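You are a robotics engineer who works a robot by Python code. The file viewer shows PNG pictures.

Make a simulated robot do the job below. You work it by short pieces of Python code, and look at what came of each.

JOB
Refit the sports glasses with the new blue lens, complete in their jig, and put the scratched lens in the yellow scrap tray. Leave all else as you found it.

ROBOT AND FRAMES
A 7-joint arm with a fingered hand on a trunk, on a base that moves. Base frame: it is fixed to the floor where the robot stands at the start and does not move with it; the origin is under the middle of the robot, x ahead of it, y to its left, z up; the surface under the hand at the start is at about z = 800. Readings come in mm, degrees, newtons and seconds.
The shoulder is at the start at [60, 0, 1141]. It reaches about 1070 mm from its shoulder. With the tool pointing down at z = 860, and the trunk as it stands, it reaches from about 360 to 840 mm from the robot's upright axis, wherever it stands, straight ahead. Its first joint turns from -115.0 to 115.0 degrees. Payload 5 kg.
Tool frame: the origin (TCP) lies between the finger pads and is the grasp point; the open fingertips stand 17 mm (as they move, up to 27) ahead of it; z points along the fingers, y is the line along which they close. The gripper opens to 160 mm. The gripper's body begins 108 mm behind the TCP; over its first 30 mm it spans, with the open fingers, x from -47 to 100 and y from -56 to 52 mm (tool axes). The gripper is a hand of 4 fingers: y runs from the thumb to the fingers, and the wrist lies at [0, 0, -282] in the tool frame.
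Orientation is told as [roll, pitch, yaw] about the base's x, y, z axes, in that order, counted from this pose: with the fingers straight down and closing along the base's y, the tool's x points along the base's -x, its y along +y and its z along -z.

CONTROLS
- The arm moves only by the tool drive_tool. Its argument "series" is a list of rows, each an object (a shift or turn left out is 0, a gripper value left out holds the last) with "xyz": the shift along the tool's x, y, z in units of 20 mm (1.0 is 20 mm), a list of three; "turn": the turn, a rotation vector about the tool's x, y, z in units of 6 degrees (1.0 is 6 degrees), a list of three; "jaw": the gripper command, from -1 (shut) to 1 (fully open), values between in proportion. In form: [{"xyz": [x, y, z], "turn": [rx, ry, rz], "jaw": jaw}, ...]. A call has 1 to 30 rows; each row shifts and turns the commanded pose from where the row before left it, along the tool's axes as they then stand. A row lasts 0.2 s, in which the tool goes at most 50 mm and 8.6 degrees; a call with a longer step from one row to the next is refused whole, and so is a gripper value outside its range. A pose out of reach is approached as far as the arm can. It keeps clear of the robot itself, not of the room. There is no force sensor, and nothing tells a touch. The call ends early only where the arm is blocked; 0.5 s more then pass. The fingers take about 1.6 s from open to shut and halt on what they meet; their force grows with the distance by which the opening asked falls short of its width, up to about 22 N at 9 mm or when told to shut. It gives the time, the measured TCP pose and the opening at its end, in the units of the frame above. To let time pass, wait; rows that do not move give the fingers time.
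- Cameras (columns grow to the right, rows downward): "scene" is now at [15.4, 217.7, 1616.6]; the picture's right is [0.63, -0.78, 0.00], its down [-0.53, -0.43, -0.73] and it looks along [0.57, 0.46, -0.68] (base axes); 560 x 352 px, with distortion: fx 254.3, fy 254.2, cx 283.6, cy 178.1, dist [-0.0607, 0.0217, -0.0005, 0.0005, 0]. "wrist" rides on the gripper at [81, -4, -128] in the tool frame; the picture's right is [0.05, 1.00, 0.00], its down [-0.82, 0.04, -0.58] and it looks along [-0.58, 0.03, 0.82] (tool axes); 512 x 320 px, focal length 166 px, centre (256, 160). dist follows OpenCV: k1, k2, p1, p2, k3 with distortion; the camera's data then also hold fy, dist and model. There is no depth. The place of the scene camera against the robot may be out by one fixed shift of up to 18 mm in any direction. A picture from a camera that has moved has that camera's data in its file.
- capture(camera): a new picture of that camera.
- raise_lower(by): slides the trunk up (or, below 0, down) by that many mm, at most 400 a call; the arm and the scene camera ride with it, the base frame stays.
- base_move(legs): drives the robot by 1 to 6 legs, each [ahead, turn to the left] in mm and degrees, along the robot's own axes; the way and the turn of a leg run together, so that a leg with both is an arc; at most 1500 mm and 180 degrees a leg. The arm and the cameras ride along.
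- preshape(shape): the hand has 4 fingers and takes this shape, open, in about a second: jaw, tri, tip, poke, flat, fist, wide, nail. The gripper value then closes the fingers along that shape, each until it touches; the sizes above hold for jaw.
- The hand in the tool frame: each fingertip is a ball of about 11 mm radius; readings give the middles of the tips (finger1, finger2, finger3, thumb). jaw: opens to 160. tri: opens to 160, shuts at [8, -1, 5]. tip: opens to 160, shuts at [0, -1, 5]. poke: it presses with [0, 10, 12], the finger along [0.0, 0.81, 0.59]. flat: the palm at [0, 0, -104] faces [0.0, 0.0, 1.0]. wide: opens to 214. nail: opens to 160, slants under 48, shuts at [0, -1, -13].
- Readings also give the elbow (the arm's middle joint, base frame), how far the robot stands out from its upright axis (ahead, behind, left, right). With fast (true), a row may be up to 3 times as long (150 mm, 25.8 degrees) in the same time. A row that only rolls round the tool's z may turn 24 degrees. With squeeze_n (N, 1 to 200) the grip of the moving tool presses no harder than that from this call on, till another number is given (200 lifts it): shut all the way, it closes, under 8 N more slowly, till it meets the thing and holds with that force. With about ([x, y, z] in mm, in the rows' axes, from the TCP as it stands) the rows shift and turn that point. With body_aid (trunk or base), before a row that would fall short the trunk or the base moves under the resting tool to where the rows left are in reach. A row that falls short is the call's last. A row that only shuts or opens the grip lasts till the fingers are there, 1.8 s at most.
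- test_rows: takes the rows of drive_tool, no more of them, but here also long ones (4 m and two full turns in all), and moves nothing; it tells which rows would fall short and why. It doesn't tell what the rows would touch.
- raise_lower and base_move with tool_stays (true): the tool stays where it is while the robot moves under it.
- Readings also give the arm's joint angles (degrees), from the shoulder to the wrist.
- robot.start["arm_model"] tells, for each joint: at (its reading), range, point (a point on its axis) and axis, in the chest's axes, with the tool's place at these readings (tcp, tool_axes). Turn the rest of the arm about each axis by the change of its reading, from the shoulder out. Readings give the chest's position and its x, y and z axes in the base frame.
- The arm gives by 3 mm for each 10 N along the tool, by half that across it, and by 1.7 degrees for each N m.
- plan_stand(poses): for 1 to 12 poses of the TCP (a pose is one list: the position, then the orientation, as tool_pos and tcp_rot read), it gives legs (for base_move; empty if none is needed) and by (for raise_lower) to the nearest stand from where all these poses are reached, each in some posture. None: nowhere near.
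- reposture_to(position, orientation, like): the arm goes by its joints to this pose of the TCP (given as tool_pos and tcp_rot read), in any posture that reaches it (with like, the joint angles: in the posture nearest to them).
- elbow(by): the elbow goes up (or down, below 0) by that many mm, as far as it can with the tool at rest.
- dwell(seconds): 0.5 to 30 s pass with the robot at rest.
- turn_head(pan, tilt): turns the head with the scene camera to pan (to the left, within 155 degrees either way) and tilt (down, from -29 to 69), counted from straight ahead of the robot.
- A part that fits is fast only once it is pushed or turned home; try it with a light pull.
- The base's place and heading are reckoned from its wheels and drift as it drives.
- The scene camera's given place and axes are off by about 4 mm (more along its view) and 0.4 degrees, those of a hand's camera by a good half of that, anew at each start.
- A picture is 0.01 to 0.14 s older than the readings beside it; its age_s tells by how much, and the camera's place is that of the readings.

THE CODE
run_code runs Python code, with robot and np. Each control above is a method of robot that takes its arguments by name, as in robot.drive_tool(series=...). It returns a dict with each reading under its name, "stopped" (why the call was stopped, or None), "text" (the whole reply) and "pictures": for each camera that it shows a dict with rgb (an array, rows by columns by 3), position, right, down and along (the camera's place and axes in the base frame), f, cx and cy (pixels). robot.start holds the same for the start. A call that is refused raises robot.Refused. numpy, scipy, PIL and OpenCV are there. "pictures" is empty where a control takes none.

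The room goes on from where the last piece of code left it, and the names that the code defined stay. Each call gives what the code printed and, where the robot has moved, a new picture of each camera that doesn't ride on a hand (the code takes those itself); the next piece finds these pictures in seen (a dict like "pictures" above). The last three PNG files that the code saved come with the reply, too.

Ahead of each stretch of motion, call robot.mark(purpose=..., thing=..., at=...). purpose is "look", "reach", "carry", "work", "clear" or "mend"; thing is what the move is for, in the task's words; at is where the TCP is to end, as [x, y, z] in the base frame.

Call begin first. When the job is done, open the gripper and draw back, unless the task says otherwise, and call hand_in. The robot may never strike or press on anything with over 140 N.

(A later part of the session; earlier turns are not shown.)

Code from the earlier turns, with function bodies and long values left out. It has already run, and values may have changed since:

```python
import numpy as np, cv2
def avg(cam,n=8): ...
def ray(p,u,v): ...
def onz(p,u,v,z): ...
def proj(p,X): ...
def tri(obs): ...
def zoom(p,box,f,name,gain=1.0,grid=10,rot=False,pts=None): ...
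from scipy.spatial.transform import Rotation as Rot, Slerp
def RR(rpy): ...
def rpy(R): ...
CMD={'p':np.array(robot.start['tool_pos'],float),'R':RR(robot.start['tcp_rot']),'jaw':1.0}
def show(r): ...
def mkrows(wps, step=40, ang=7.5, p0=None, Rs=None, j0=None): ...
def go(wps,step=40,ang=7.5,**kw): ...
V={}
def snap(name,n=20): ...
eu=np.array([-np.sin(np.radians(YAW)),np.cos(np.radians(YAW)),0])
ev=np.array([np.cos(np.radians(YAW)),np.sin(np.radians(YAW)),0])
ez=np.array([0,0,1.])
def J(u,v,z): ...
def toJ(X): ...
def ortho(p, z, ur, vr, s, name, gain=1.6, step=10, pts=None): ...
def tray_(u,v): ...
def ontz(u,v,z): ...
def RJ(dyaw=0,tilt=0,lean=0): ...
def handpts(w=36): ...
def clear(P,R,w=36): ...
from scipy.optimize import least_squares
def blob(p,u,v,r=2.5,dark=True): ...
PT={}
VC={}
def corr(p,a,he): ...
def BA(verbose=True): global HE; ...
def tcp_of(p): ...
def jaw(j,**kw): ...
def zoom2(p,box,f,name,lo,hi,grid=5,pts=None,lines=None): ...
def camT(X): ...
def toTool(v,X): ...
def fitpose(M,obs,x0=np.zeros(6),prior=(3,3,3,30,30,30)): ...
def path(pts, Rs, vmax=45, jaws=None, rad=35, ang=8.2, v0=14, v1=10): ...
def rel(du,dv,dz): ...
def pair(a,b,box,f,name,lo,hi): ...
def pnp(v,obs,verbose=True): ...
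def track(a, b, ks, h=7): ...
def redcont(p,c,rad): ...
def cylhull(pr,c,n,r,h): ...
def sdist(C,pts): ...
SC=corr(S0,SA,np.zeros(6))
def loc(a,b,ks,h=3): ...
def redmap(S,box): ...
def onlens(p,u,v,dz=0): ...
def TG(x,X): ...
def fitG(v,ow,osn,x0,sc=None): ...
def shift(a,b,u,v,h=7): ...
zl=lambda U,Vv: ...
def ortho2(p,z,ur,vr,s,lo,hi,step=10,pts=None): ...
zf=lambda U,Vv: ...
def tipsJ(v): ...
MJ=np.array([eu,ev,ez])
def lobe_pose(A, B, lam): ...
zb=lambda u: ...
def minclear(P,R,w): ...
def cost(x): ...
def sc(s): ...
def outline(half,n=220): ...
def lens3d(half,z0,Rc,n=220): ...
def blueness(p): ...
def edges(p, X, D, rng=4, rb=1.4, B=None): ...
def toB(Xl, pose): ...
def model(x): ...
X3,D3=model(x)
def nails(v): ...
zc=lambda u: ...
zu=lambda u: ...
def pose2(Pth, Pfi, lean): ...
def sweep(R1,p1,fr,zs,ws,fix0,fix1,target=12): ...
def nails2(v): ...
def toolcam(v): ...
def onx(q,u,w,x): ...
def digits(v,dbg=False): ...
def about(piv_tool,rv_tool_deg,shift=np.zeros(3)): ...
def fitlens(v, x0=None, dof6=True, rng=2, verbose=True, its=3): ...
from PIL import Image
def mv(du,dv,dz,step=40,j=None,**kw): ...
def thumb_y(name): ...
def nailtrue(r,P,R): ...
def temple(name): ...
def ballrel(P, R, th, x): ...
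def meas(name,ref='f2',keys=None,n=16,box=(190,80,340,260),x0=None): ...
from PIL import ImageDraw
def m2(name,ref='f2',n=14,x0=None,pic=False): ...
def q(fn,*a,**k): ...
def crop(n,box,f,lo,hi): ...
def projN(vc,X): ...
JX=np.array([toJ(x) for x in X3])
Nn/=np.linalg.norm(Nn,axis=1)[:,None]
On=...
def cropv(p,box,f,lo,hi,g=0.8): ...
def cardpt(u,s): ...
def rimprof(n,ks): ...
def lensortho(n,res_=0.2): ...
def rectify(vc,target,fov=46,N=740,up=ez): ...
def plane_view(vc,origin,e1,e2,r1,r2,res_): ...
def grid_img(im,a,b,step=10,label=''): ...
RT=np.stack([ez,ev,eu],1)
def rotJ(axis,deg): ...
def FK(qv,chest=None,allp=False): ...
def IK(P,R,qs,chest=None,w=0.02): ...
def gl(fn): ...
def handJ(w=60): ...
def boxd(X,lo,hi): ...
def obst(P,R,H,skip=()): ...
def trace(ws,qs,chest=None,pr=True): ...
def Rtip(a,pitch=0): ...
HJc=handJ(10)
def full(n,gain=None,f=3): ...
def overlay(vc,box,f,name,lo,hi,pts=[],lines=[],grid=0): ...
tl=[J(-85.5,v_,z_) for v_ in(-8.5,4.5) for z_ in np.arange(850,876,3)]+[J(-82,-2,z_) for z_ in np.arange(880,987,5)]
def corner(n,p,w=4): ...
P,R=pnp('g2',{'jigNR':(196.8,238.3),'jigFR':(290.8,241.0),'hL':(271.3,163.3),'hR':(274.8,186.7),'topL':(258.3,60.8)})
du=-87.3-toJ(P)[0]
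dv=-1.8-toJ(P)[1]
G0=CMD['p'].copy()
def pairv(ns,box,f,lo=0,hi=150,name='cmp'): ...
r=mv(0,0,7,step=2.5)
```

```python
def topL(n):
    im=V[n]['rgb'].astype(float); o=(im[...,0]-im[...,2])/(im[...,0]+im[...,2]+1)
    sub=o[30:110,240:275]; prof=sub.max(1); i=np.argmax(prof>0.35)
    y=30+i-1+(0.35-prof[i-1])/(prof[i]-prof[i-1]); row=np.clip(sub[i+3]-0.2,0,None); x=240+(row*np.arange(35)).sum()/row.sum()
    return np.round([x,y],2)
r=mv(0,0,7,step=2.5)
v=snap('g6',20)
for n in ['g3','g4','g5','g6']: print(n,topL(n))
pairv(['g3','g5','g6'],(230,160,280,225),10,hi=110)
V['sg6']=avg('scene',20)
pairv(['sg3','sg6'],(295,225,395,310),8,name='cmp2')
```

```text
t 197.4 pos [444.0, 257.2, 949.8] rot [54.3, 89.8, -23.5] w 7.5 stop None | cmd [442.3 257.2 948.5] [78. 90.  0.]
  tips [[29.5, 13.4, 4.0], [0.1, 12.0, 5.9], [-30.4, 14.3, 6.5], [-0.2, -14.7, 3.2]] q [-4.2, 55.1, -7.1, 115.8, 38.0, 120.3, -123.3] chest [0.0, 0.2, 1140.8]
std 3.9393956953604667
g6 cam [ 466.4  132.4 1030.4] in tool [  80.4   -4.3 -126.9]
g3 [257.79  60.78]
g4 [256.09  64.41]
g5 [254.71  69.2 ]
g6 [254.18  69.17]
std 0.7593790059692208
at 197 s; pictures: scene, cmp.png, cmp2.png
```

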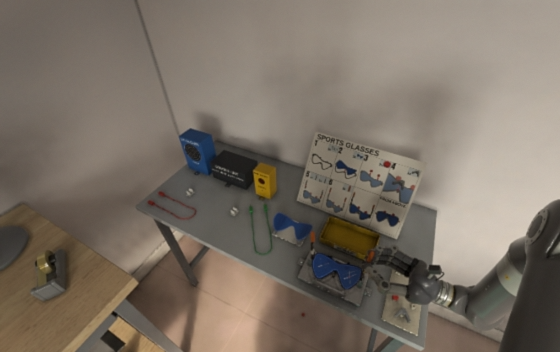

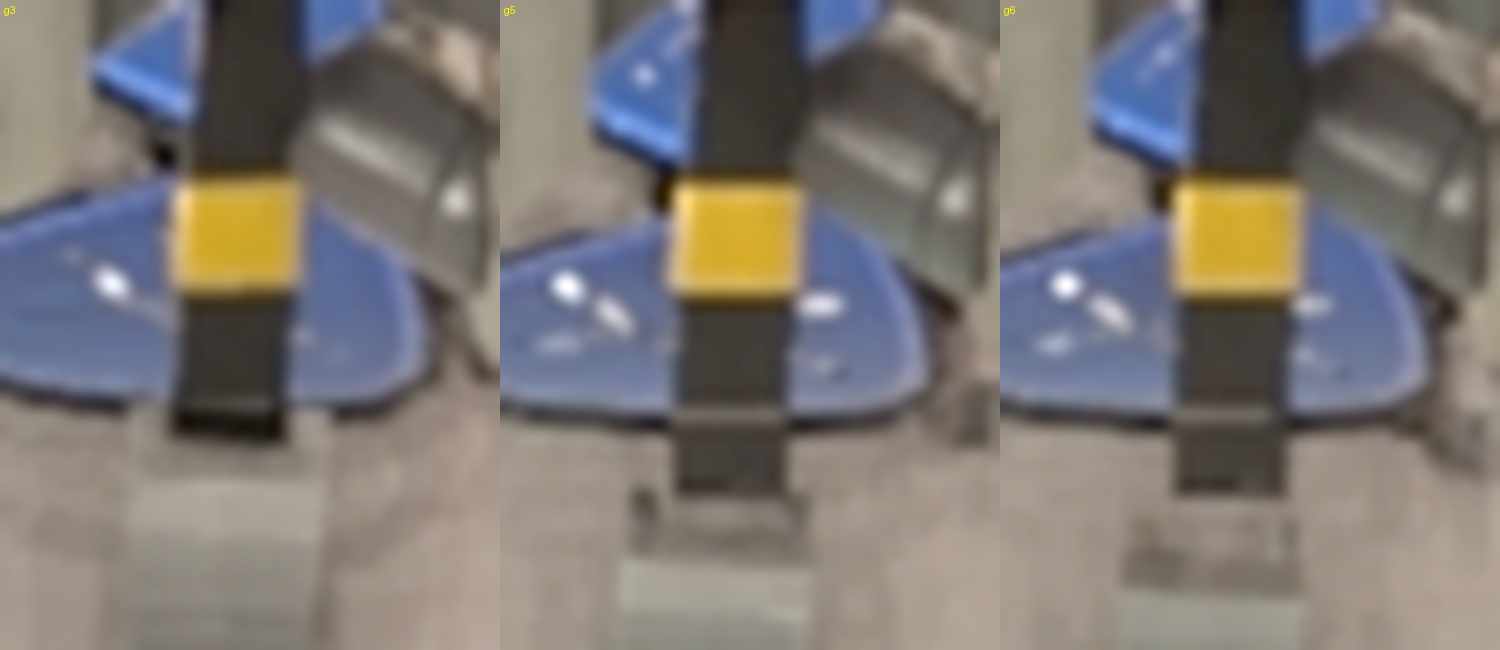

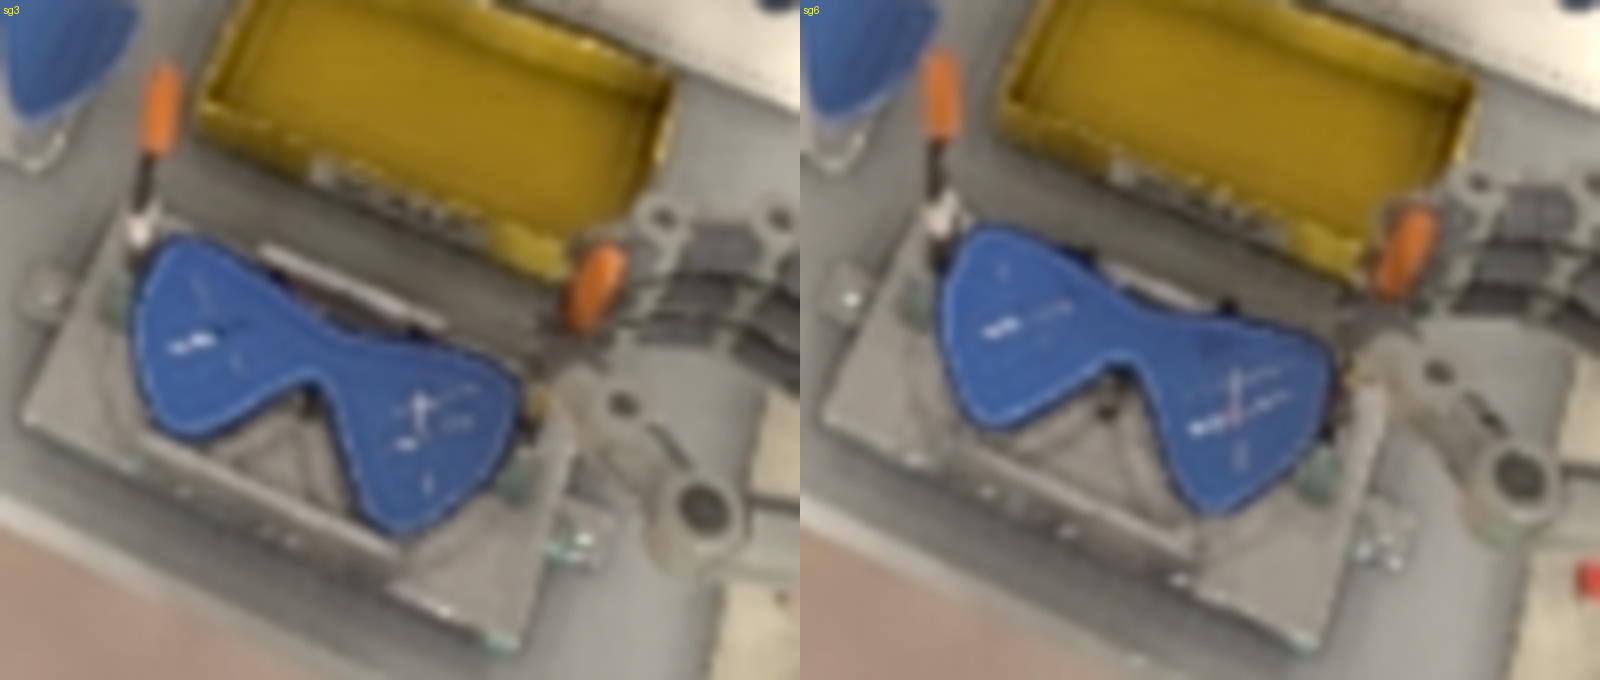

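```python
robot.mark(purpose="work", thing="scratched lens", at=[float(x_) for x_ in G0+19*ez-25*eu])
r=go([(G0+28*ez,RT,None,4),(G0+28*ez-25*eu,RT,None,9),(G0+18*ez-25*eu,RT,None,4)])
v=snap('g7',20); print(topL('g7'))
pairv(['g6','g7'],(195,50,300,255),6)
V['sg7']=avg('scene',20)
pairv(['sg6','sg7'],(295,225,395,310),8,name='cmp2')
```

```text
t 199.3 pos [451.6, 231.9, 947.5] rot [168.6, 89.2, 90.6] w 3.1 stop None | cmd [447.5 232.8 945. ] [78. 90.  0.]
  tips [[30.0, 8.9, 3.7], [0.0, 12.5, 6.8], [-29.7, 9.0, 5.5], [0.5, -7.0, 0.2]] q [-0.3, 56.2, -6.3, 113.9, 34.1, 121.7, -123.6] chest [0.2, -0.0, 1140.9]
std 3.580967594968631
g7 cam [ 473.9  104.5 1026.9] in tool [  81.2   -4.5 -128.2]
[258.6  81.2]
std 0.7596347233601073
at 199 s; pictures: scene, cmp.png, cmp2.png
```

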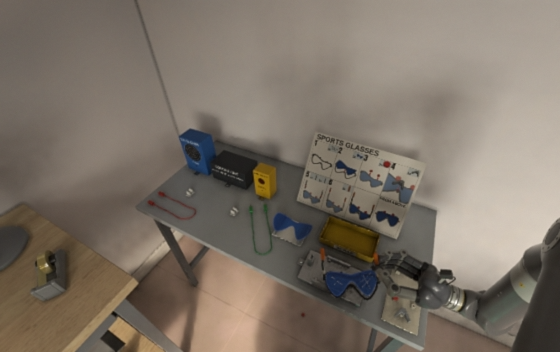

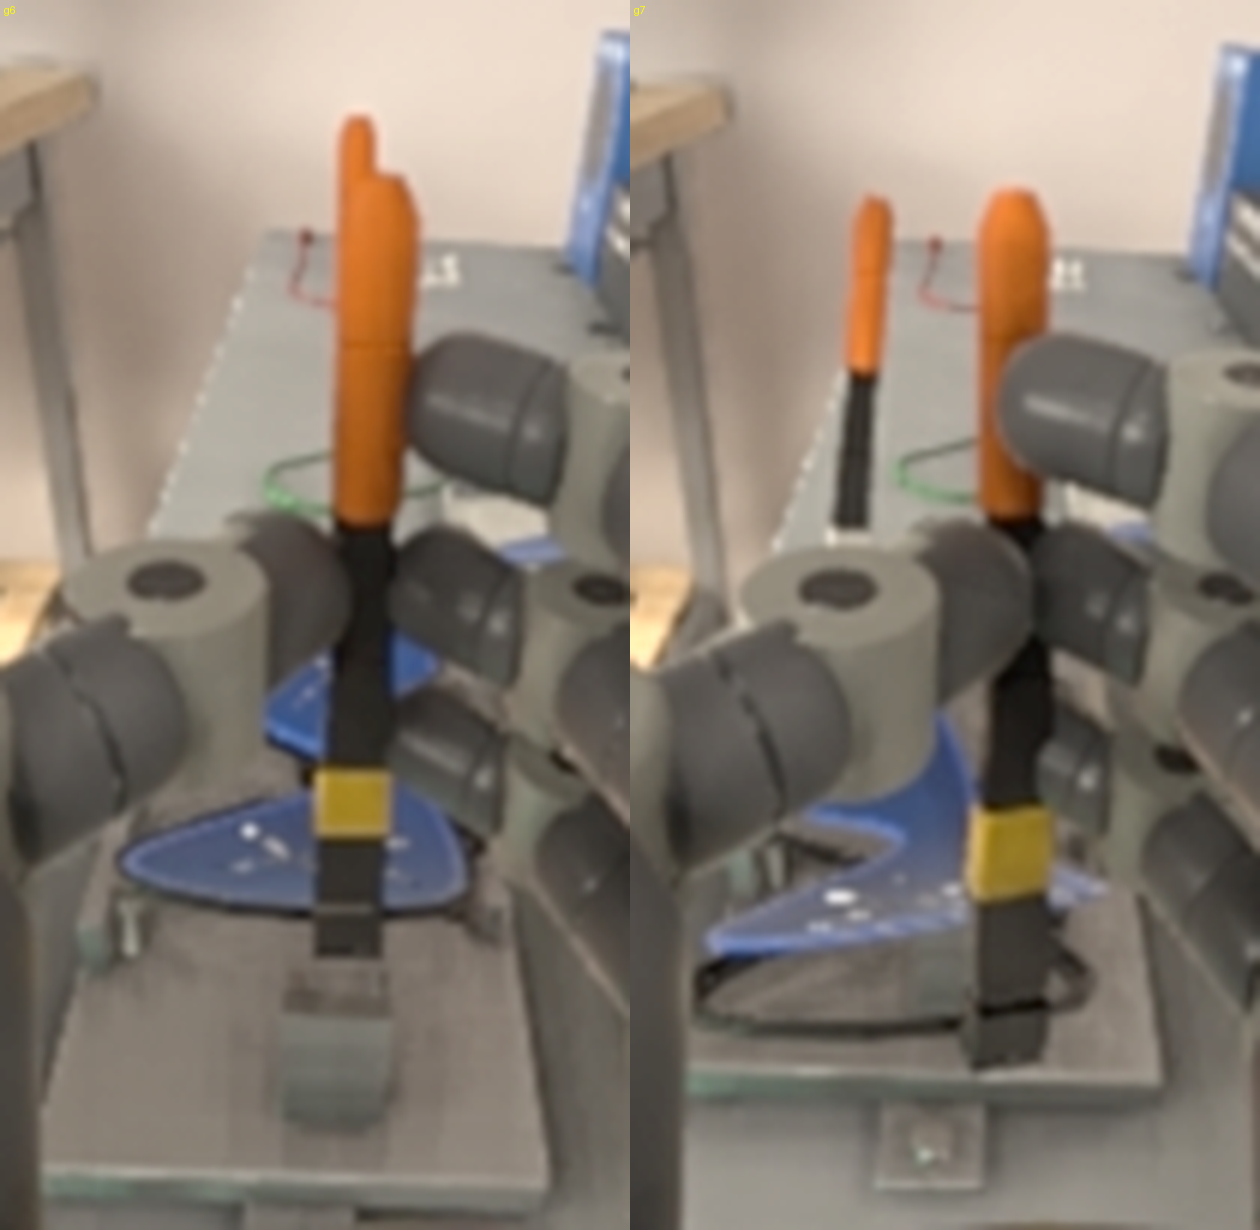

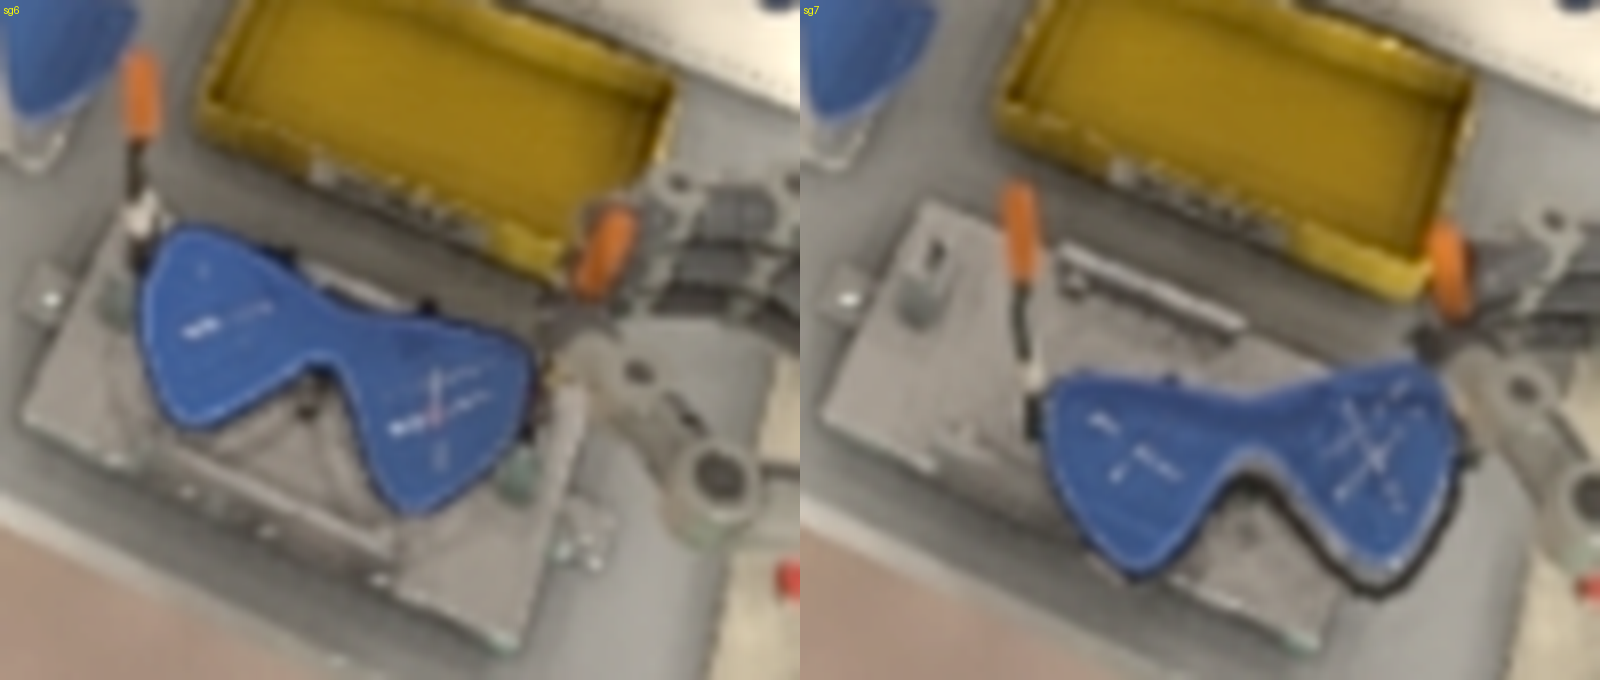

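```python
v=q(snap,'g7',60); full('g7')
V['sg7']=avg('scene',80)
cropv(V['sg7'],(295,225,400,315),14,0,170).save('/tmp/s7.png')
cropv(V['g7'],(190,70,300,260),7,0,130).save('/tmp/w7.png')
print(r['text'])
print(SC)
```

```text
std 0.7816718331937315
t: 199.3
tool_pos: [451.6, 231.9, 947.5]
tcp_rot: [168.6, 89.2, 90.6]
width: 3.1
shape: jaw
fingertips: [[30.0, 8.9, 3.7], [0.0, 12.5, 6.8], [-29.7, 9.0, 5.5], [0.5, -7.0, 0.2]]
joint angles: [-0.3, 56.2, -6.3, 113.9, 34.1, 121.7, -123.6]
elbow: [404.1, -0.2, 1322.0]
joints allow a turn about the tool's z of: [330.0, -140.0]
trunk travel left (down, up): [-750.0, 240.0]
robot x, y, heading: [-2.5, -1.5, 0.0]
stands out: [579.0, 302.0, 345.0, 345.0]
chest position: [0.2, -0.0, 1140.9]
chest axes: [[1.0, -0.0002, -0.0002], [0.0002, 1.0, 0.0002], [0.0002, -0.0002, 1.0]]
head pan, tilt: [39.0, 43.0]
{'position': array([  12.19743243,  223.71690473, 1614.65195138]), 'right': array([ 0.63016333, -0.77645722, -0.00035848]), 'down': array([-0.5303729 , -0.43009923, -0.73049738]), 'along': array([ 0.56715547,  0.46047234, -0.6828669 ]), 'f': 254.3, 'cx': 283.6, 'cy': 178.1, 'fy': 254.2, 'dist': array([-0.0607,  0.0217, -0.0005,  0.0005,  0.    ]), 'model': 'radial', 'age_s': 0.124, 'rgb': array([[[110, 100,  92],
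        [110, 100,  92],
        [110, 101,  93],
        ...,
        [166, 157, 147],
        [166, 157, 146],
        [166, 157, 146]],

       [[110, 100,  92],
        [110, 100,  92],
        [110, 100,  92],
        ...,
        [167, 158, 147],
        [166, 157, 147],
        [166, 157, 146]],

       [[110, 100,  92],
        [110, 100,  92],
        [110, 100,  92],
        ...,
        [166, 157, 146],
        [166, 156, 146],
        [166, 157, 147]],

       ...,

       [[123, 100,  72],
        [121,  98,  70],
        [120,  98,  70],
        ...,
        [149, 137, 126],
        [149, 137, 126],
        [149, 138, 126]],

       [[120,  97,  70],
        [119,  96,  69],
        [121,  98,  71],
        ...,
        [150, 138, 127],
        [150, 138, 127],
        [149, 137, 126]],

       [[119,  96,  69],
        [120,  96,  70],
        [122,  98,  71],
        ...,
        [150, 137, 126],
        [150, 138, 126],
        [149, 137, 126]]], shape=(352, 560, 3), dtype=uint8), 'tR': array([[1., 0., 0.],
       [0., 1., 0.],
       [0., 0., 1.]])}
at 199 s; pictures: full.png, s7.png, w7.png
```

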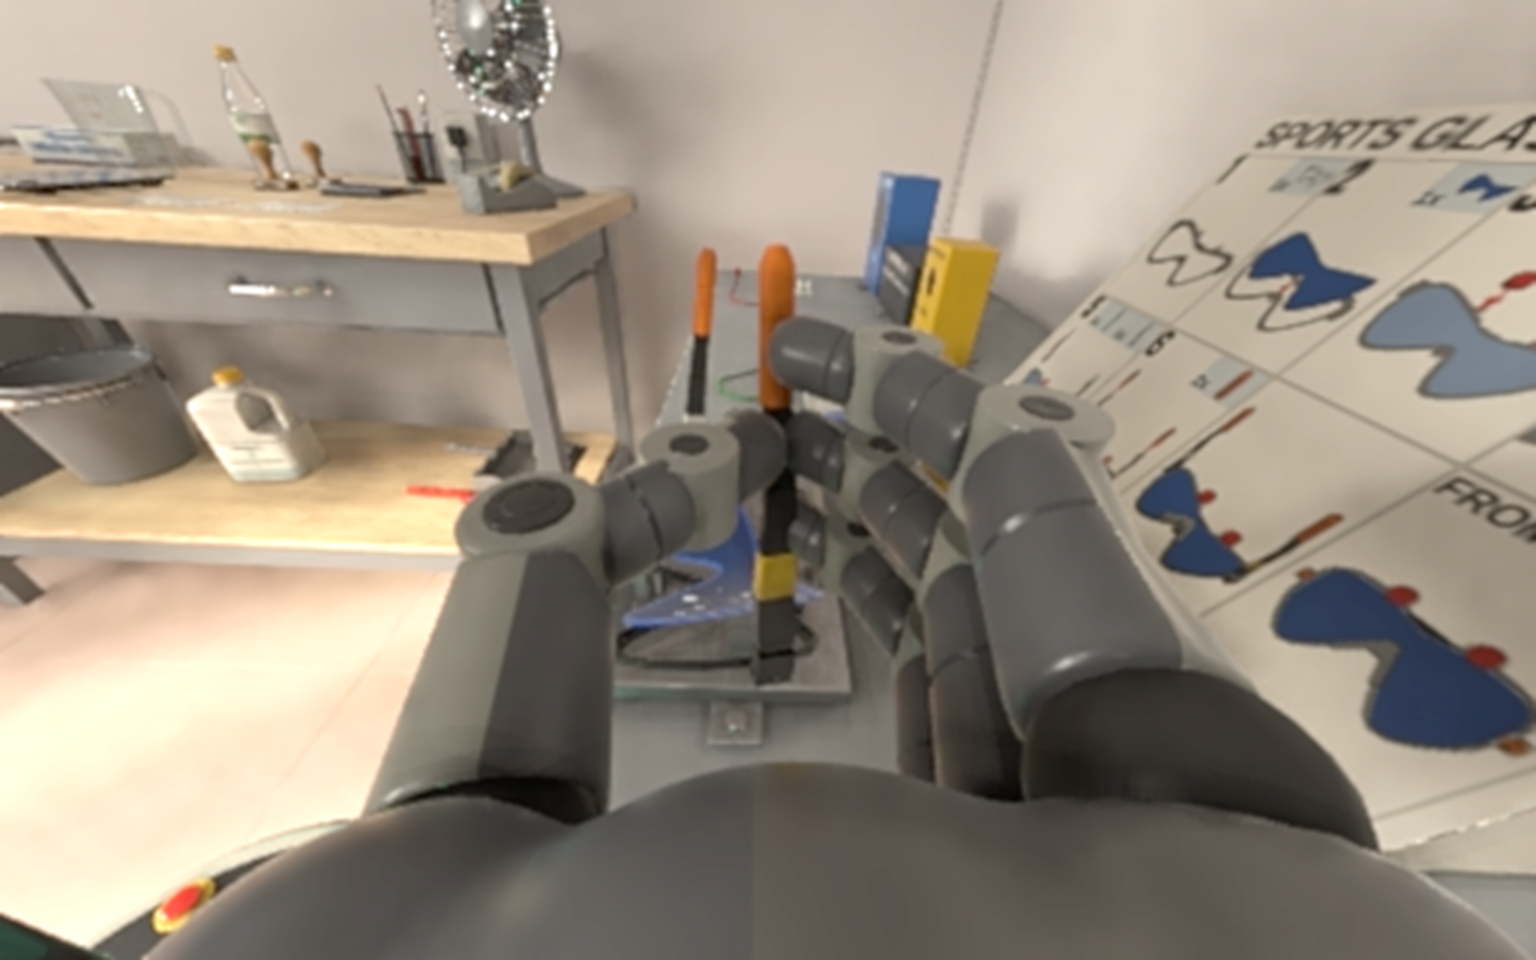

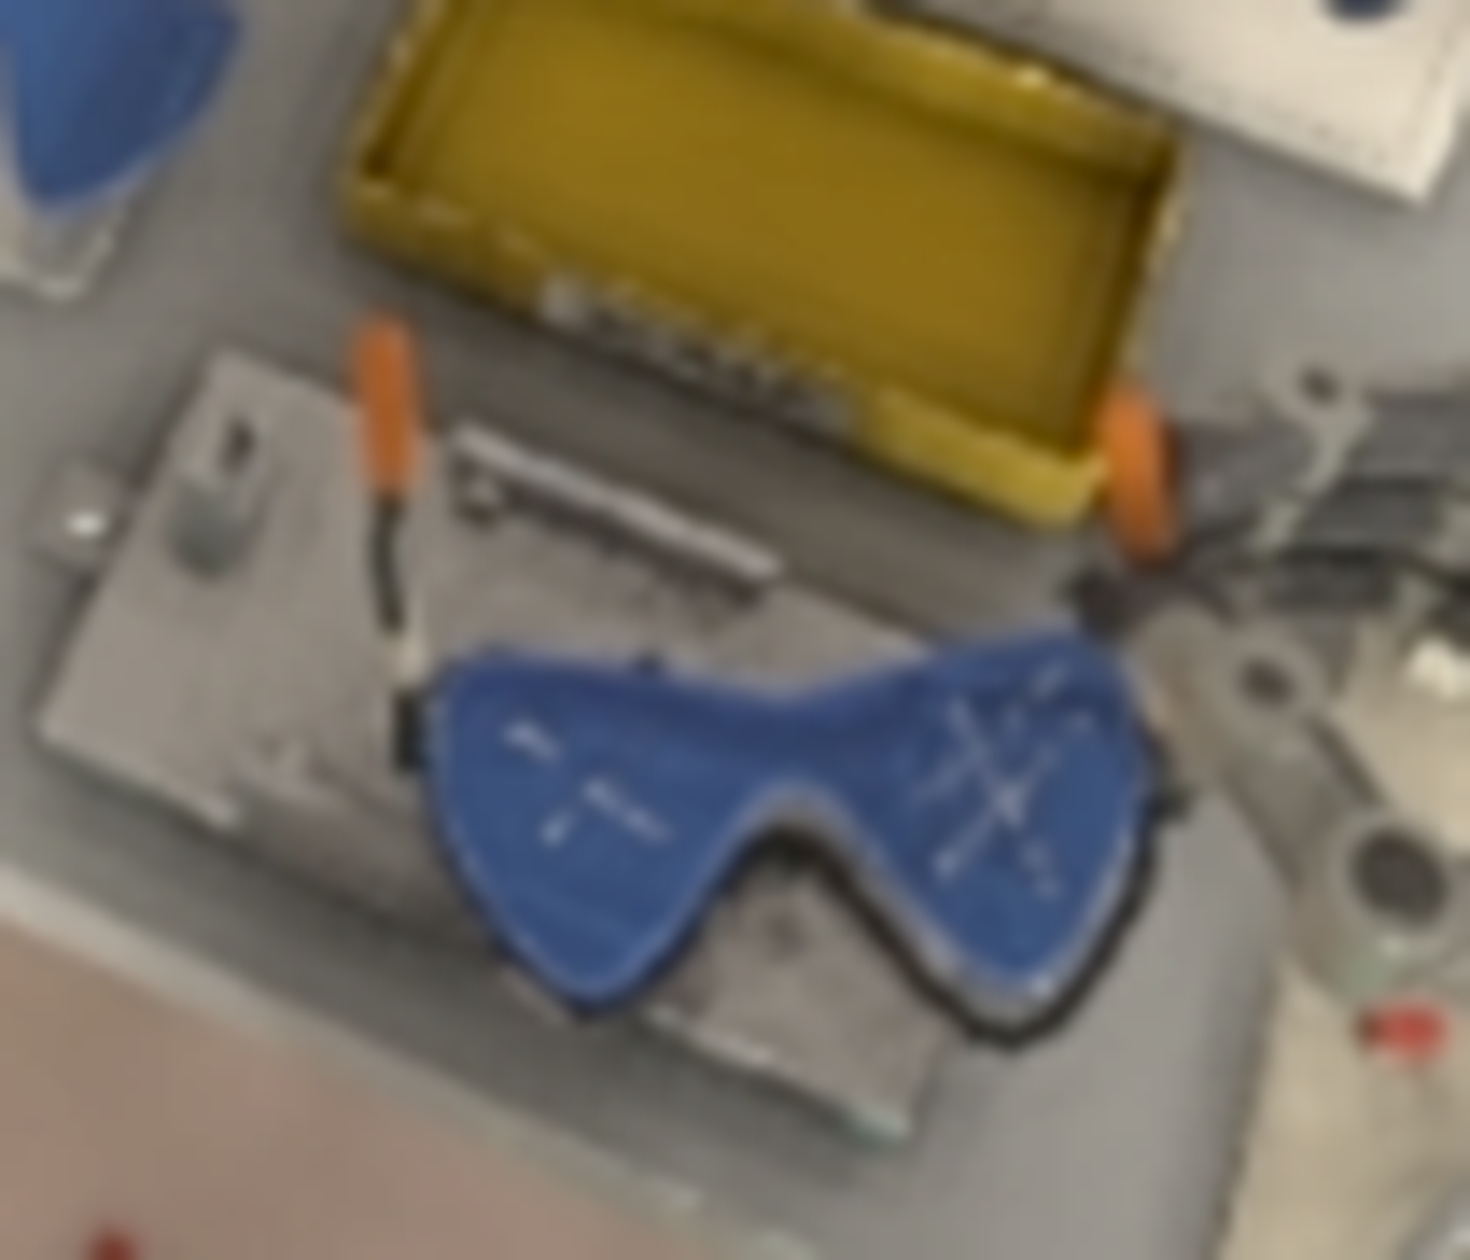

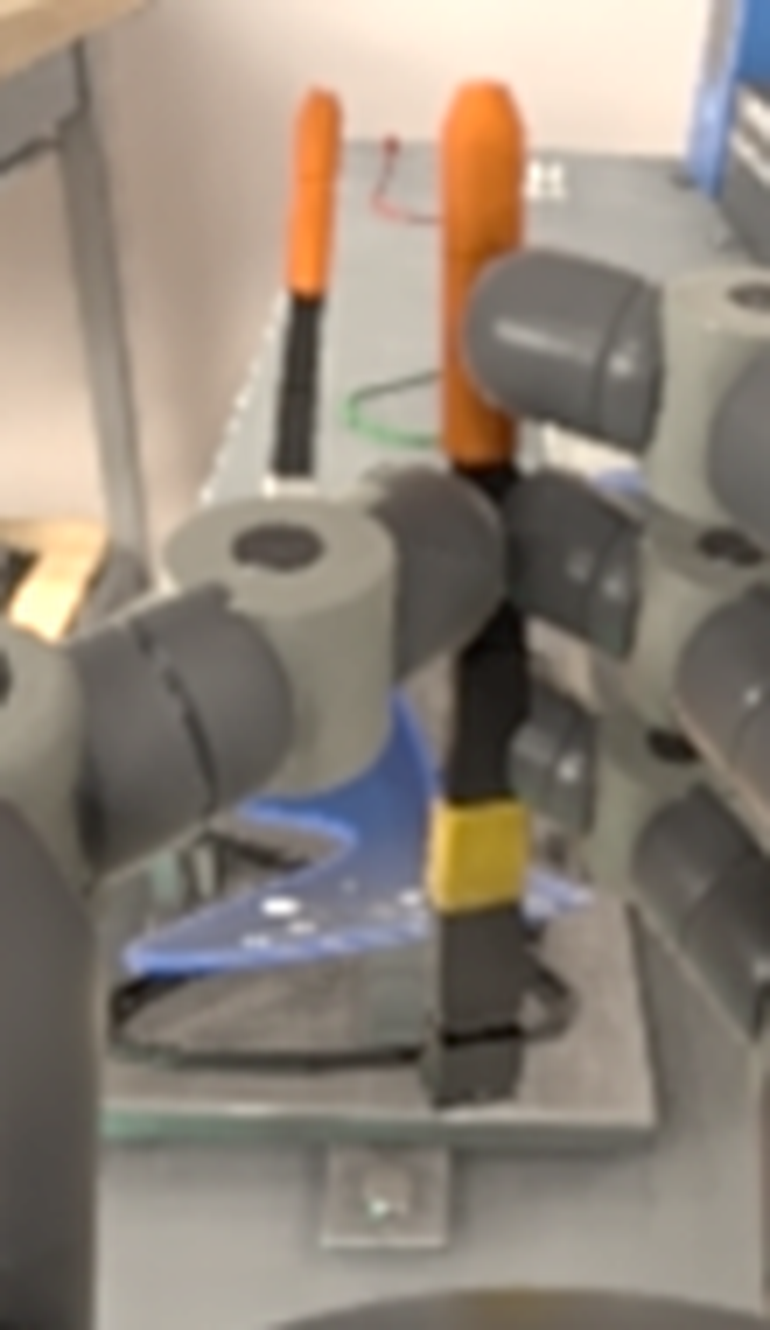

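```python
P,R=pnp('g7',{'jigFR':(283.3,229.9)})
SG=sc(V['sg7'])
C0g=J(0,-10,830)
def TF(x,X):
    Rm=Rot.from_rotvec(MJ.T@np.radians(x[3:])).as_matrix(); return (np.atleast_2d(X)-C0g)@Rm.T+C0g+MJ.T@np.array(x[:3])
RIM=X3+2.7*On-0.7*Nn
def wp_(x,y): return (190+x/7-0.5,70+y/7-0.5)
def sp_(x,y): return (295+x/14-0.5,225+y/14-0.5)
obsF=[(VC['g7'],J(82,-2,984),wp_(322,90)),(VC['g7'],J(82,-2,942),wp_(305,296)),(VC['g7'],J(-86,-8.5,838.3),wp_(437,1108)),(VC['g7'],J(-86,4.5,838.3),wp_(515,1102)),
      (SG,J(82,-2,982),sp_(385,335)),(SG,J(82,-2,942),sp_(392,495)),(SG,J(82,-2,848),sp_(410,745)),(SG,J(-46,-56.3,831.8),sp_(1010,1040)),(SG,J(46,-56.3,831.6),sp_(588,1012)),(SG,J(30.5,31.2,830),sp_(650,660)),(SG,J(-82,-2,846),sp_(1170,808)),
      (VC['g7'],J(-46,-56.3,831.8),wp_(120,1005))]
s=least_squares(lambda x:np.concatenate([(proj(c_,TF(x,X_))[0]-np.array(u_)) for c_,X_,u_ in obsF]),[-30,-20,5,0,0,0],loss='soft_l1'); xF=s.x; print(xF.round(1),np.round(s.fun,1))
def fitlens2(cams,x0,rng=3,its=4,verbose=True):
    x=np.array(x0,float); Bs=[blueness(c_) for c_ in cams]
    for it in range(its):
        Rm=Rot.from_rotvec(MJ.T@np.radians(x[3:])).as_matrix()
        Es=[edges(c_,TF(x,X3),D3@Rm.T,rng=rng if it<2 else 2,B=B_) for c_,B_ in zip(cams,Bs)]
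        f=lambda y:np.concatenate([(((E-proj(c_,TF(y,X3)))*N_).sum(1)-r_)[ok] for c_,(E,N_,ok,r_) in zip(cams,Es)])
        x=least_squares(lambda y:np.r_[f(y),(y-x)*0.02],x,loss='soft_l1',f_scale=0.3).x
    if verbose: print('lens',x.round(1),[int(e_[2].sum()) for e_ in Es],'err',np.median(abs(f(x))).round(2))
    return x
print('seated check'); fitlens2([sc(V['sg1']),VC['g2']],np.zeros(6))
obsL=[(SG,J(-46,-53.6,832.5),sp_(1012,985)),(SG,J(46,-53.6,832.3),sp_(590,995)),(SG,J(0,-3.2,824.4),sp_(797,790)),(SG,J(0,18.7,824.4),sp_(780,700)),(VC['g7'],J(-46,-53.6,832.5),wp_(130,960)),(VC['g7'],J(0,-3.2,824.4),wp_(352,838)),(VC['g7'],J(-66,21,842),wp_(590,897))]
s=least_squares(lambda x:np.concatenate([(proj(c_,TF(x,X_))[0]-np.array(u_)) for c_,X_,u_ in obsL]),xF,loss='soft_l1'); print(s.x.round(1),np.round(s.fun,1))
xL=fitlens2([SG,VC['g7']],s.x)
TPL=np.array([J(s_*82,-2,z_) for s_ in(1,-1) for z_ in np.arange(838,986,4)])
def ovl(xF,xL,cw,cs,bw=(190,70,300,260),bs=(295,225,400,315)):
    lines=[TF(xF,RIM[::2]),TF(xF,TPL)] if xF is not None else []
    pts=TF(xL,X3[::6]) if xL is not None else []
    I1=overlay(cw,bw,6,'ov',0,130,pts,lines); I2=overlay(cs,bs,12,'ov2',0,170,pts,lines)
ovl(xF,xL,VC['g7'],SG)
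def desc(x,ks=(0,23,44,76,110,144,176,197)):
    for k in ks: print(np.round(JX[k]),'->',np.round(toJ(TF(x,X3[k])[0]),1))
desc(xF); print(); desc(xL)
for p_ in [J(82,-2,838.3),J(-82,-2,838.3),J(30.5,31.2,822),J(-29.5,31.2,822),J(0.8,-12,820),J(82,-2,985),J(-82,-2,985),J(-83,-2,927)]: print(np.round(toJ(p_)),np.round(toJ(TF(xF,p_)[0]),1))
```

```text
g7 tcp [-113.1   -0.7  947. ] act-cmd [-0.9  2.3  2. ] rms 0.05
[-58.8 -18.5   9.8   6.  -11.3  17.7] [-0.2  0.5  0.4 -2.5  0.2  0.8  0.2 -0.2 -1.1  0.7 -0.6 -1.8  0.  -0.7  0.5 -0.3 -1.2 -0.2 -0.4  0.6  0.  -2.2 -2.5  0.8]
seated check
lens [ 0.2 -0.9  0.2 -3.9 -0.5 -0.6] [220, 159] err 0.3
[-58.  -16.1  18.3   1.3 -17.3  19.6] [ 1.   0.  -0.4 -0.2 -0.3  0.   0.5  0.1  0.4 -0.  -0.   0.  -0.4 -0. ]
lens [-58.2 -15.5  17.8   0.3 -17.4  20.2] [220, 69] err 0.2
[  1.  19. 824.] -> [-51.1  -1.9 830.5]
[ 47.  25. 833.] -> [ -3.9  -9.7 829.5]
[ 75.   1. 847.] -> [ 17.8 -40.6 841.5]
[ 46. -54. 832.] -> [-28.1 -84.  839.7]
[  1.  -3. 824.] -> [-57.5 -22.6 833.4]
[-45. -54. 832.] -> [-113.1  -55.5  855.9]
[-74.   1. 847.] -> [-121.2    6.   867.8]
[-46.  25. 833.] -> [-91.   19.5 846. ]

[  1.  19. 824.] -> [-49.6   1.5 840.6]
[ 47.  25. 833.] -> [ -3.3  -8.7 834.5]
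[ 75.   1. 847.] -> [ 17.4 -41.8 841.2]
[ 46. -54. 832.] -> [-31.2 -82.3 839.1]
[  1.  -3. 824.] -> [-57.1 -19.1 841.9]
[-45. -54. 832.] -> [-112.6  -51.2  865.7]
[-74.   1. 847.] -> [-115.7    9.   884.8]
[-46.  25. 833.] -> [-86.7  23.2 861.8]
[ 82.  -2. 838.] [ 21.8 -45.9 832.3]
[-82.  -2. 838.] [-131.3    5.3  861.4]
[ 31.  31. 822.] [-20.    0.5 821.2]
[-29.  31. 822.] [-76.   19.2 831.8]
[  1. -12. 820.] [-60.7 -31.3 830.2]
[ 82.  -2. 985.] [ 52.5 -35.3 975.4]
[-82.  -2. 985.] [-100.6   15.9 1004.4]
[-83.  -2. 927.] [-113.7   12.   948.1]
at 199 s; pictures: ov.png, ov2.png
```

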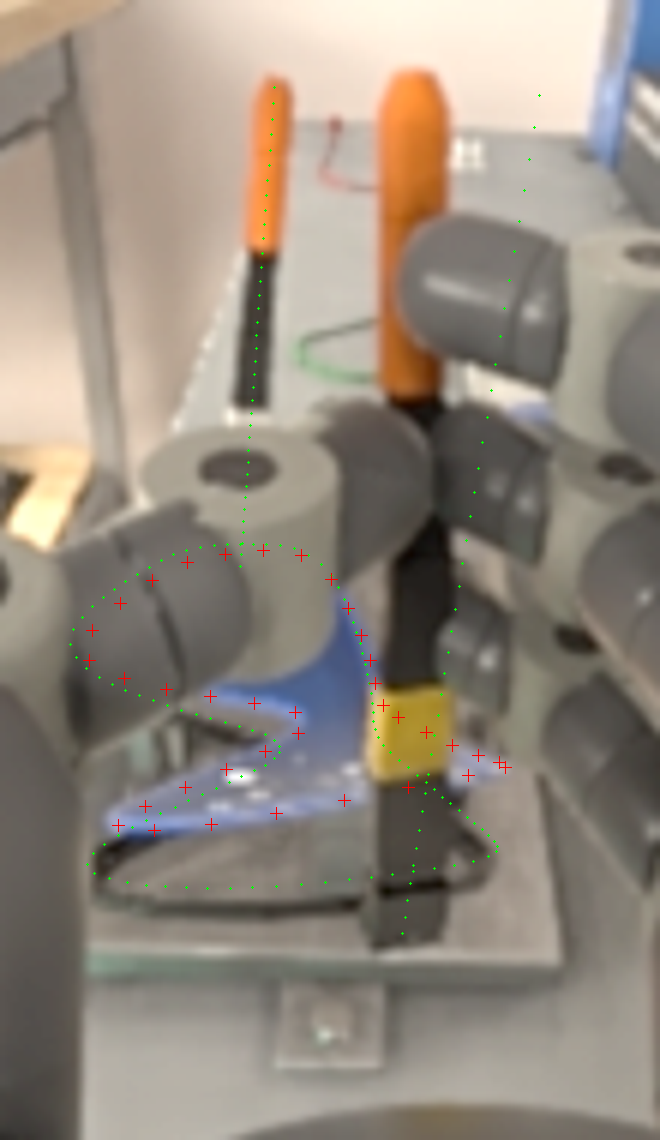

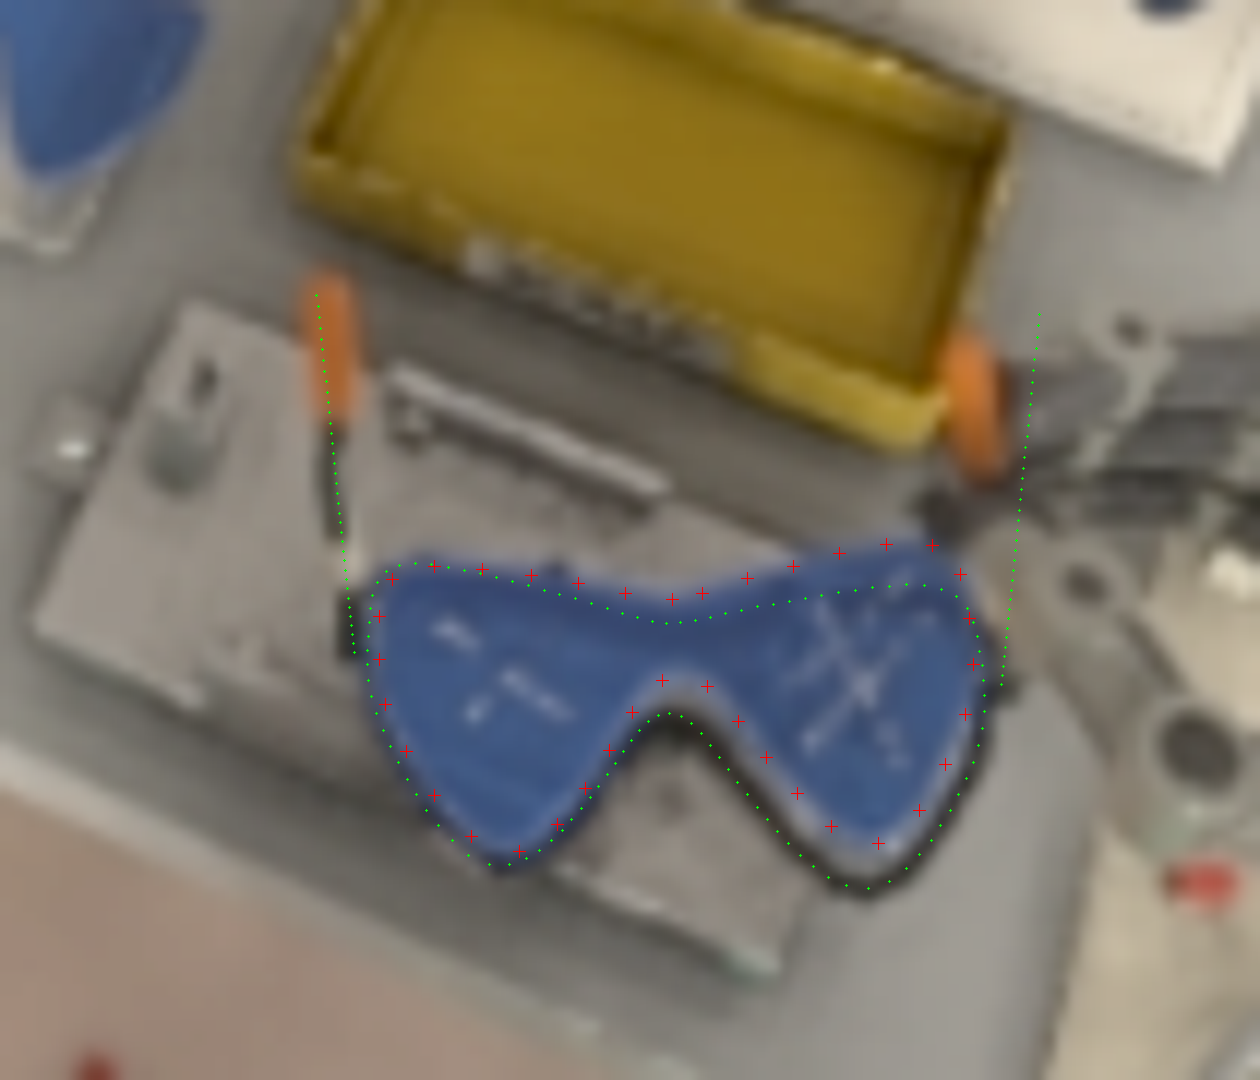

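```python
cw=VC['g7']
RIMd=np.vstack([RIM[i]+(RIM[(i+1)%220]-RIM[i])*t for i in range(220) for t in(0,.5)])
rimW=[wp_(x_,y_) for x_,y_ in [(118,1020),(135,990),(150,1047),(220,1058),(300,1062),(380,1057),(550,1030),(572,1005),(550,972),(290,858),(240,835)]]
rimS=[sp_(x_,y_) for x_,y_ in [(1010,1040),(960,1005),(900,935),(850,865),(790,835),(1060,1005),(1110,930),(1150,840),(588,1012),(520,965),(450,870),(425,780),(650,955),(720,875)]]
pF=[(cw,J(82,-2,984),wp_(322,90)),(cw,J(82,-2,942),wp_(305,296)),(cw,J(-86,-8.5,838.3),wp_(437,1108)),(cw,J(-86,4.5,838.3),wp_(515,1102)),
    (SG,J(82,-2,982),sp_(385,335)),(SG,J(82,-2,942),sp_(392,495)),(SG,J(82,-2,848),sp_(410,745)),(SG,J(30.5,31.2,830),sp_(650,660)),(SG,J(-82,-2,846),sp_(1170,808))]
def dl(c_,x,us):
    U=proj(c_,TF(x,RIMd)); return [np.linalg.norm(U-np.array(u_),axis=1).min() for u_ in us]
def fF(x,wt=1): return np.r_[np.concatenate([(proj(c_,TF(x,X_))[0]-np.array(u_))*(wt if i in(0,1,4,5) else 1) for i,(c_,X_,u_) in enumerate(pF)]),dl(cw,x,rimW),dl(SG,x,rimS)]
for wt in (1,0.01):
    s=least_squares(lambda x:fF(x,wt),xF,loss='soft_l1',diff_step=1e-2,x_scale=1); print(wt,s.x.round(1),np.round(s.fun,1)); 
    if wt==1: xF1=s.x
xF=s.x
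tT=tri([(cw,258.7,82.5),(SG,375.6,253.0)]); tB=tri([(cw,258.8,136.0),(SG,376.8,264.2)])
print(tT,tB)
for x_ in (xF1,xF):
  print()
  for p_ in [J(82,-2,838.3),J(-82,-2,838.3),J(-82,-2,853),J(30.5,31.2,822),J(-29.5,31.2,822),J(0.8,-12,820),J(82,-2,985),J(-82,-2,985),J(-83,-2,927),J(46,-56,829)]: print(np.round(toJ(p_)),np.round(toJ(TF(x_,p_)[0]),1))
ovl(xF,xL,cw,SG)
```

```text
1 [-58.4 -17.6   7.    5.2  -9.8  17.5] [-0.4  0.7  0.4 -2.   0.4  3.5  0.2  2.4 -0.   1.1  0.1 -1.6  0.  -1.  -0.5  0.4 -0.2 -1.6  1.1  0.5  0.2  0.4  0.9  1.   1.   1.2  0.7  0.4  0.9  0.3  1.3  1.6  1.7  0.1  0.4  0.5  0.3  0.3  0.5
  0.3  0.3  0.8  0.3]
0.01 [-58.2 -16.9   6.8   3.9 -10.   17.1] [-0.   0.  -0.  -0.   0.1  3.3  0.   2.  -0.   0.  -0.  -0.   0.  -1.2 -0.4  0.1 -0.2 -1.6  0.8  0.9  0.3  0.3  1.   1.2  1.4  0.8  1.2  0.5  0.9  0.2  1.4  1.6  1.6  0.1  0.4  0.4  0.3  0.4  0.5
  0.3  0.3  0.6  0.2]
(array([ 446.06719629,  255.88233133, 1001.39395828]), [1.2, 1.2]) (array([449.60009422, 241.26628878, 957.05988246]), [1.4, 1.4])

[ 82.  -2. 838.] [ 22.5 -44.6 831.6]
[-82.  -2. 838.] [-131.6    5.7  856.9]
[-82.  -2. 853.] [-128.9    6.6  871.3]
[ 31.  31. 822.] [-19.2   1.7 819.8]
[-29.  31. 822.] [-75.5  20.1 829. ]
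[  1. -12. 820.] [-60.  -30.3 827.3]
[ 82.  -2. 985.] [ 49.1 -35.4 975.6]
[-82.  -2. 985.] [-105.    14.9 1000.8]
[-83.  -2. 927.] [-116.4   11.6  944.1]
[ 46. -56. 829.] [-28.7 -85.4 834.2]

[ 82.  -2. 838.] [ 22.8 -43.4 831.1]
[-82.  -2. 838.] [-131.6    5.5  857.5]
[-82.  -2. 853.] [-128.9    6.1  871.9]
[ 31.  31. 822.] [-19.1   2.9 820.3]
[-29.  31. 822.] [-75.6  20.8 829.9]
[  1. -12. 820.] [-59.8 -29.5 827.1]
[ 82.  -2. 985.] [ 49.3 -37.4 975.2]
[-82.  -2. 985.] [-105.    11.5 1001.6]
[-83.  -2. 927.] [-116.4    9.4  944.8]
[ 46. -56. 829.] [-28.3 -84.6 832.7]
at 199 s; pictures: ov.png, ov2.png
```

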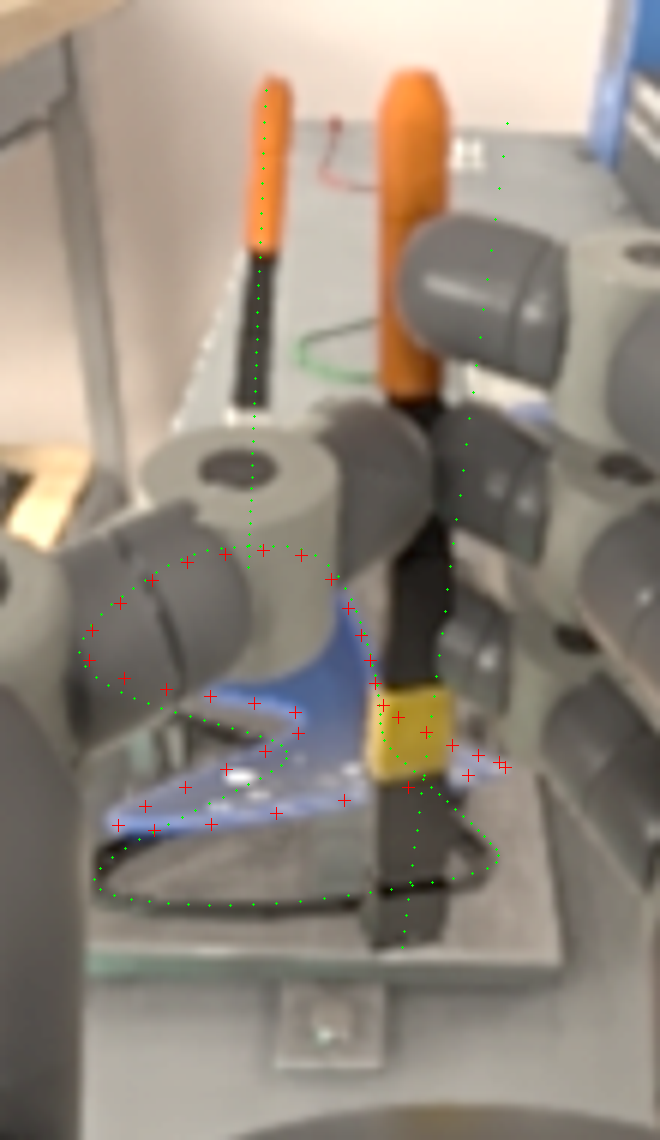

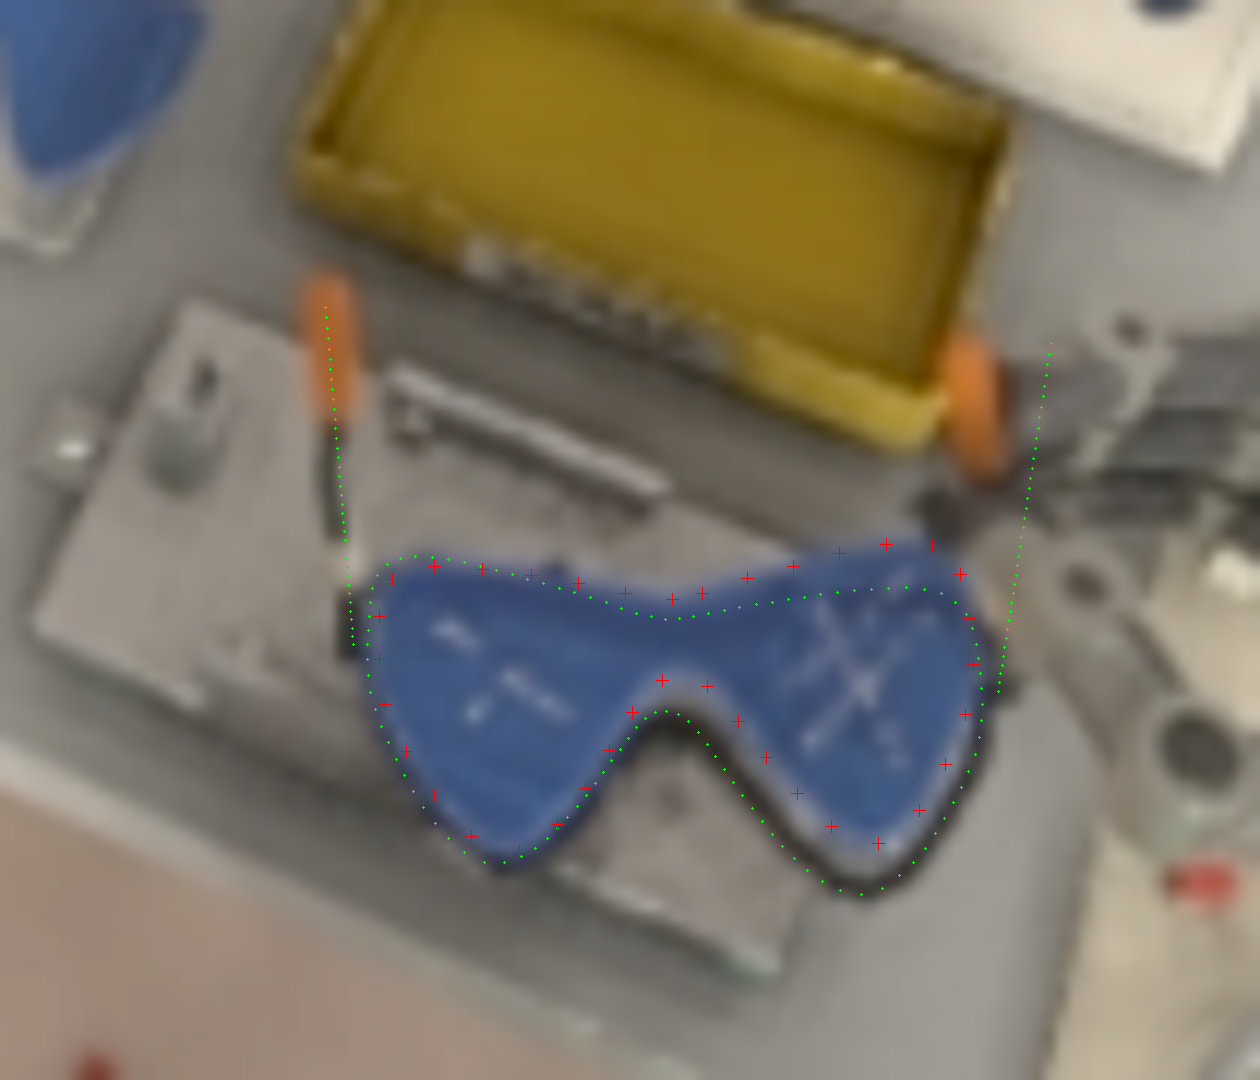

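```python
piv=np.array([0,2,4.])
def hmove(du,dv,dz,pitch,step=4,ang=2.5,j=None):
    pw=CMD['p']+CMD['R']@piv+du*eu+dv*ev+dz*ez
    Rn=rotJ(ev,pitch)@CMD['R']
    return pw-Rn@piv,Rn
p1,R1=hmove(-8,6,-10,6)
print(np.round(MJ@R1[:,2],2),obst(p1,R1,HJc))
robot.mark(purpose="mend", thing="frame of the sports glasses", at=[float(x_) for x_ in p1])
r=go([(p1,R1,None,3.5)],ang=2)
v=snap('g8',30); V['sg8']=avg('scene',30)
pairv(['g7','g8'],(190,70,300,260),6)
pairv(['sg7','sg8'],(295,225,400,315),8,name='cmp2')
```

```text
[0.99 0.   0.1 ] {'tR': 16, 'tL': 177, 'table': 73, 'rack': 43, 'jig': 46, 'tray': 102, 'card': 205}
t 200.6 pos [456.1, 226.3, 936.0] rot [179.5, 83.2, 101.3] w 3.0 stop None | cmd [455.1 226.2 934.6] [180.  84. 102.]
  tips [[30.1, 10.7, 5.4], [0.0, 12.5, 6.8], [-30.2, 8.2, 5.4], [0.5, -7.0, 0.2]] q [4.3, 61.9, -1.7, 109.8, 30.4, 125.2, -126.4] chest [0.2, -1.5, 1141.2]
std 4.195407131531448
g8 cam [ 480.1   91.7 1002.1] in tool [  81.8   -4.  -127.9]
std 0.7694159029736696
at 201 s; pictures: scene, cmp.png, cmp2.png
```

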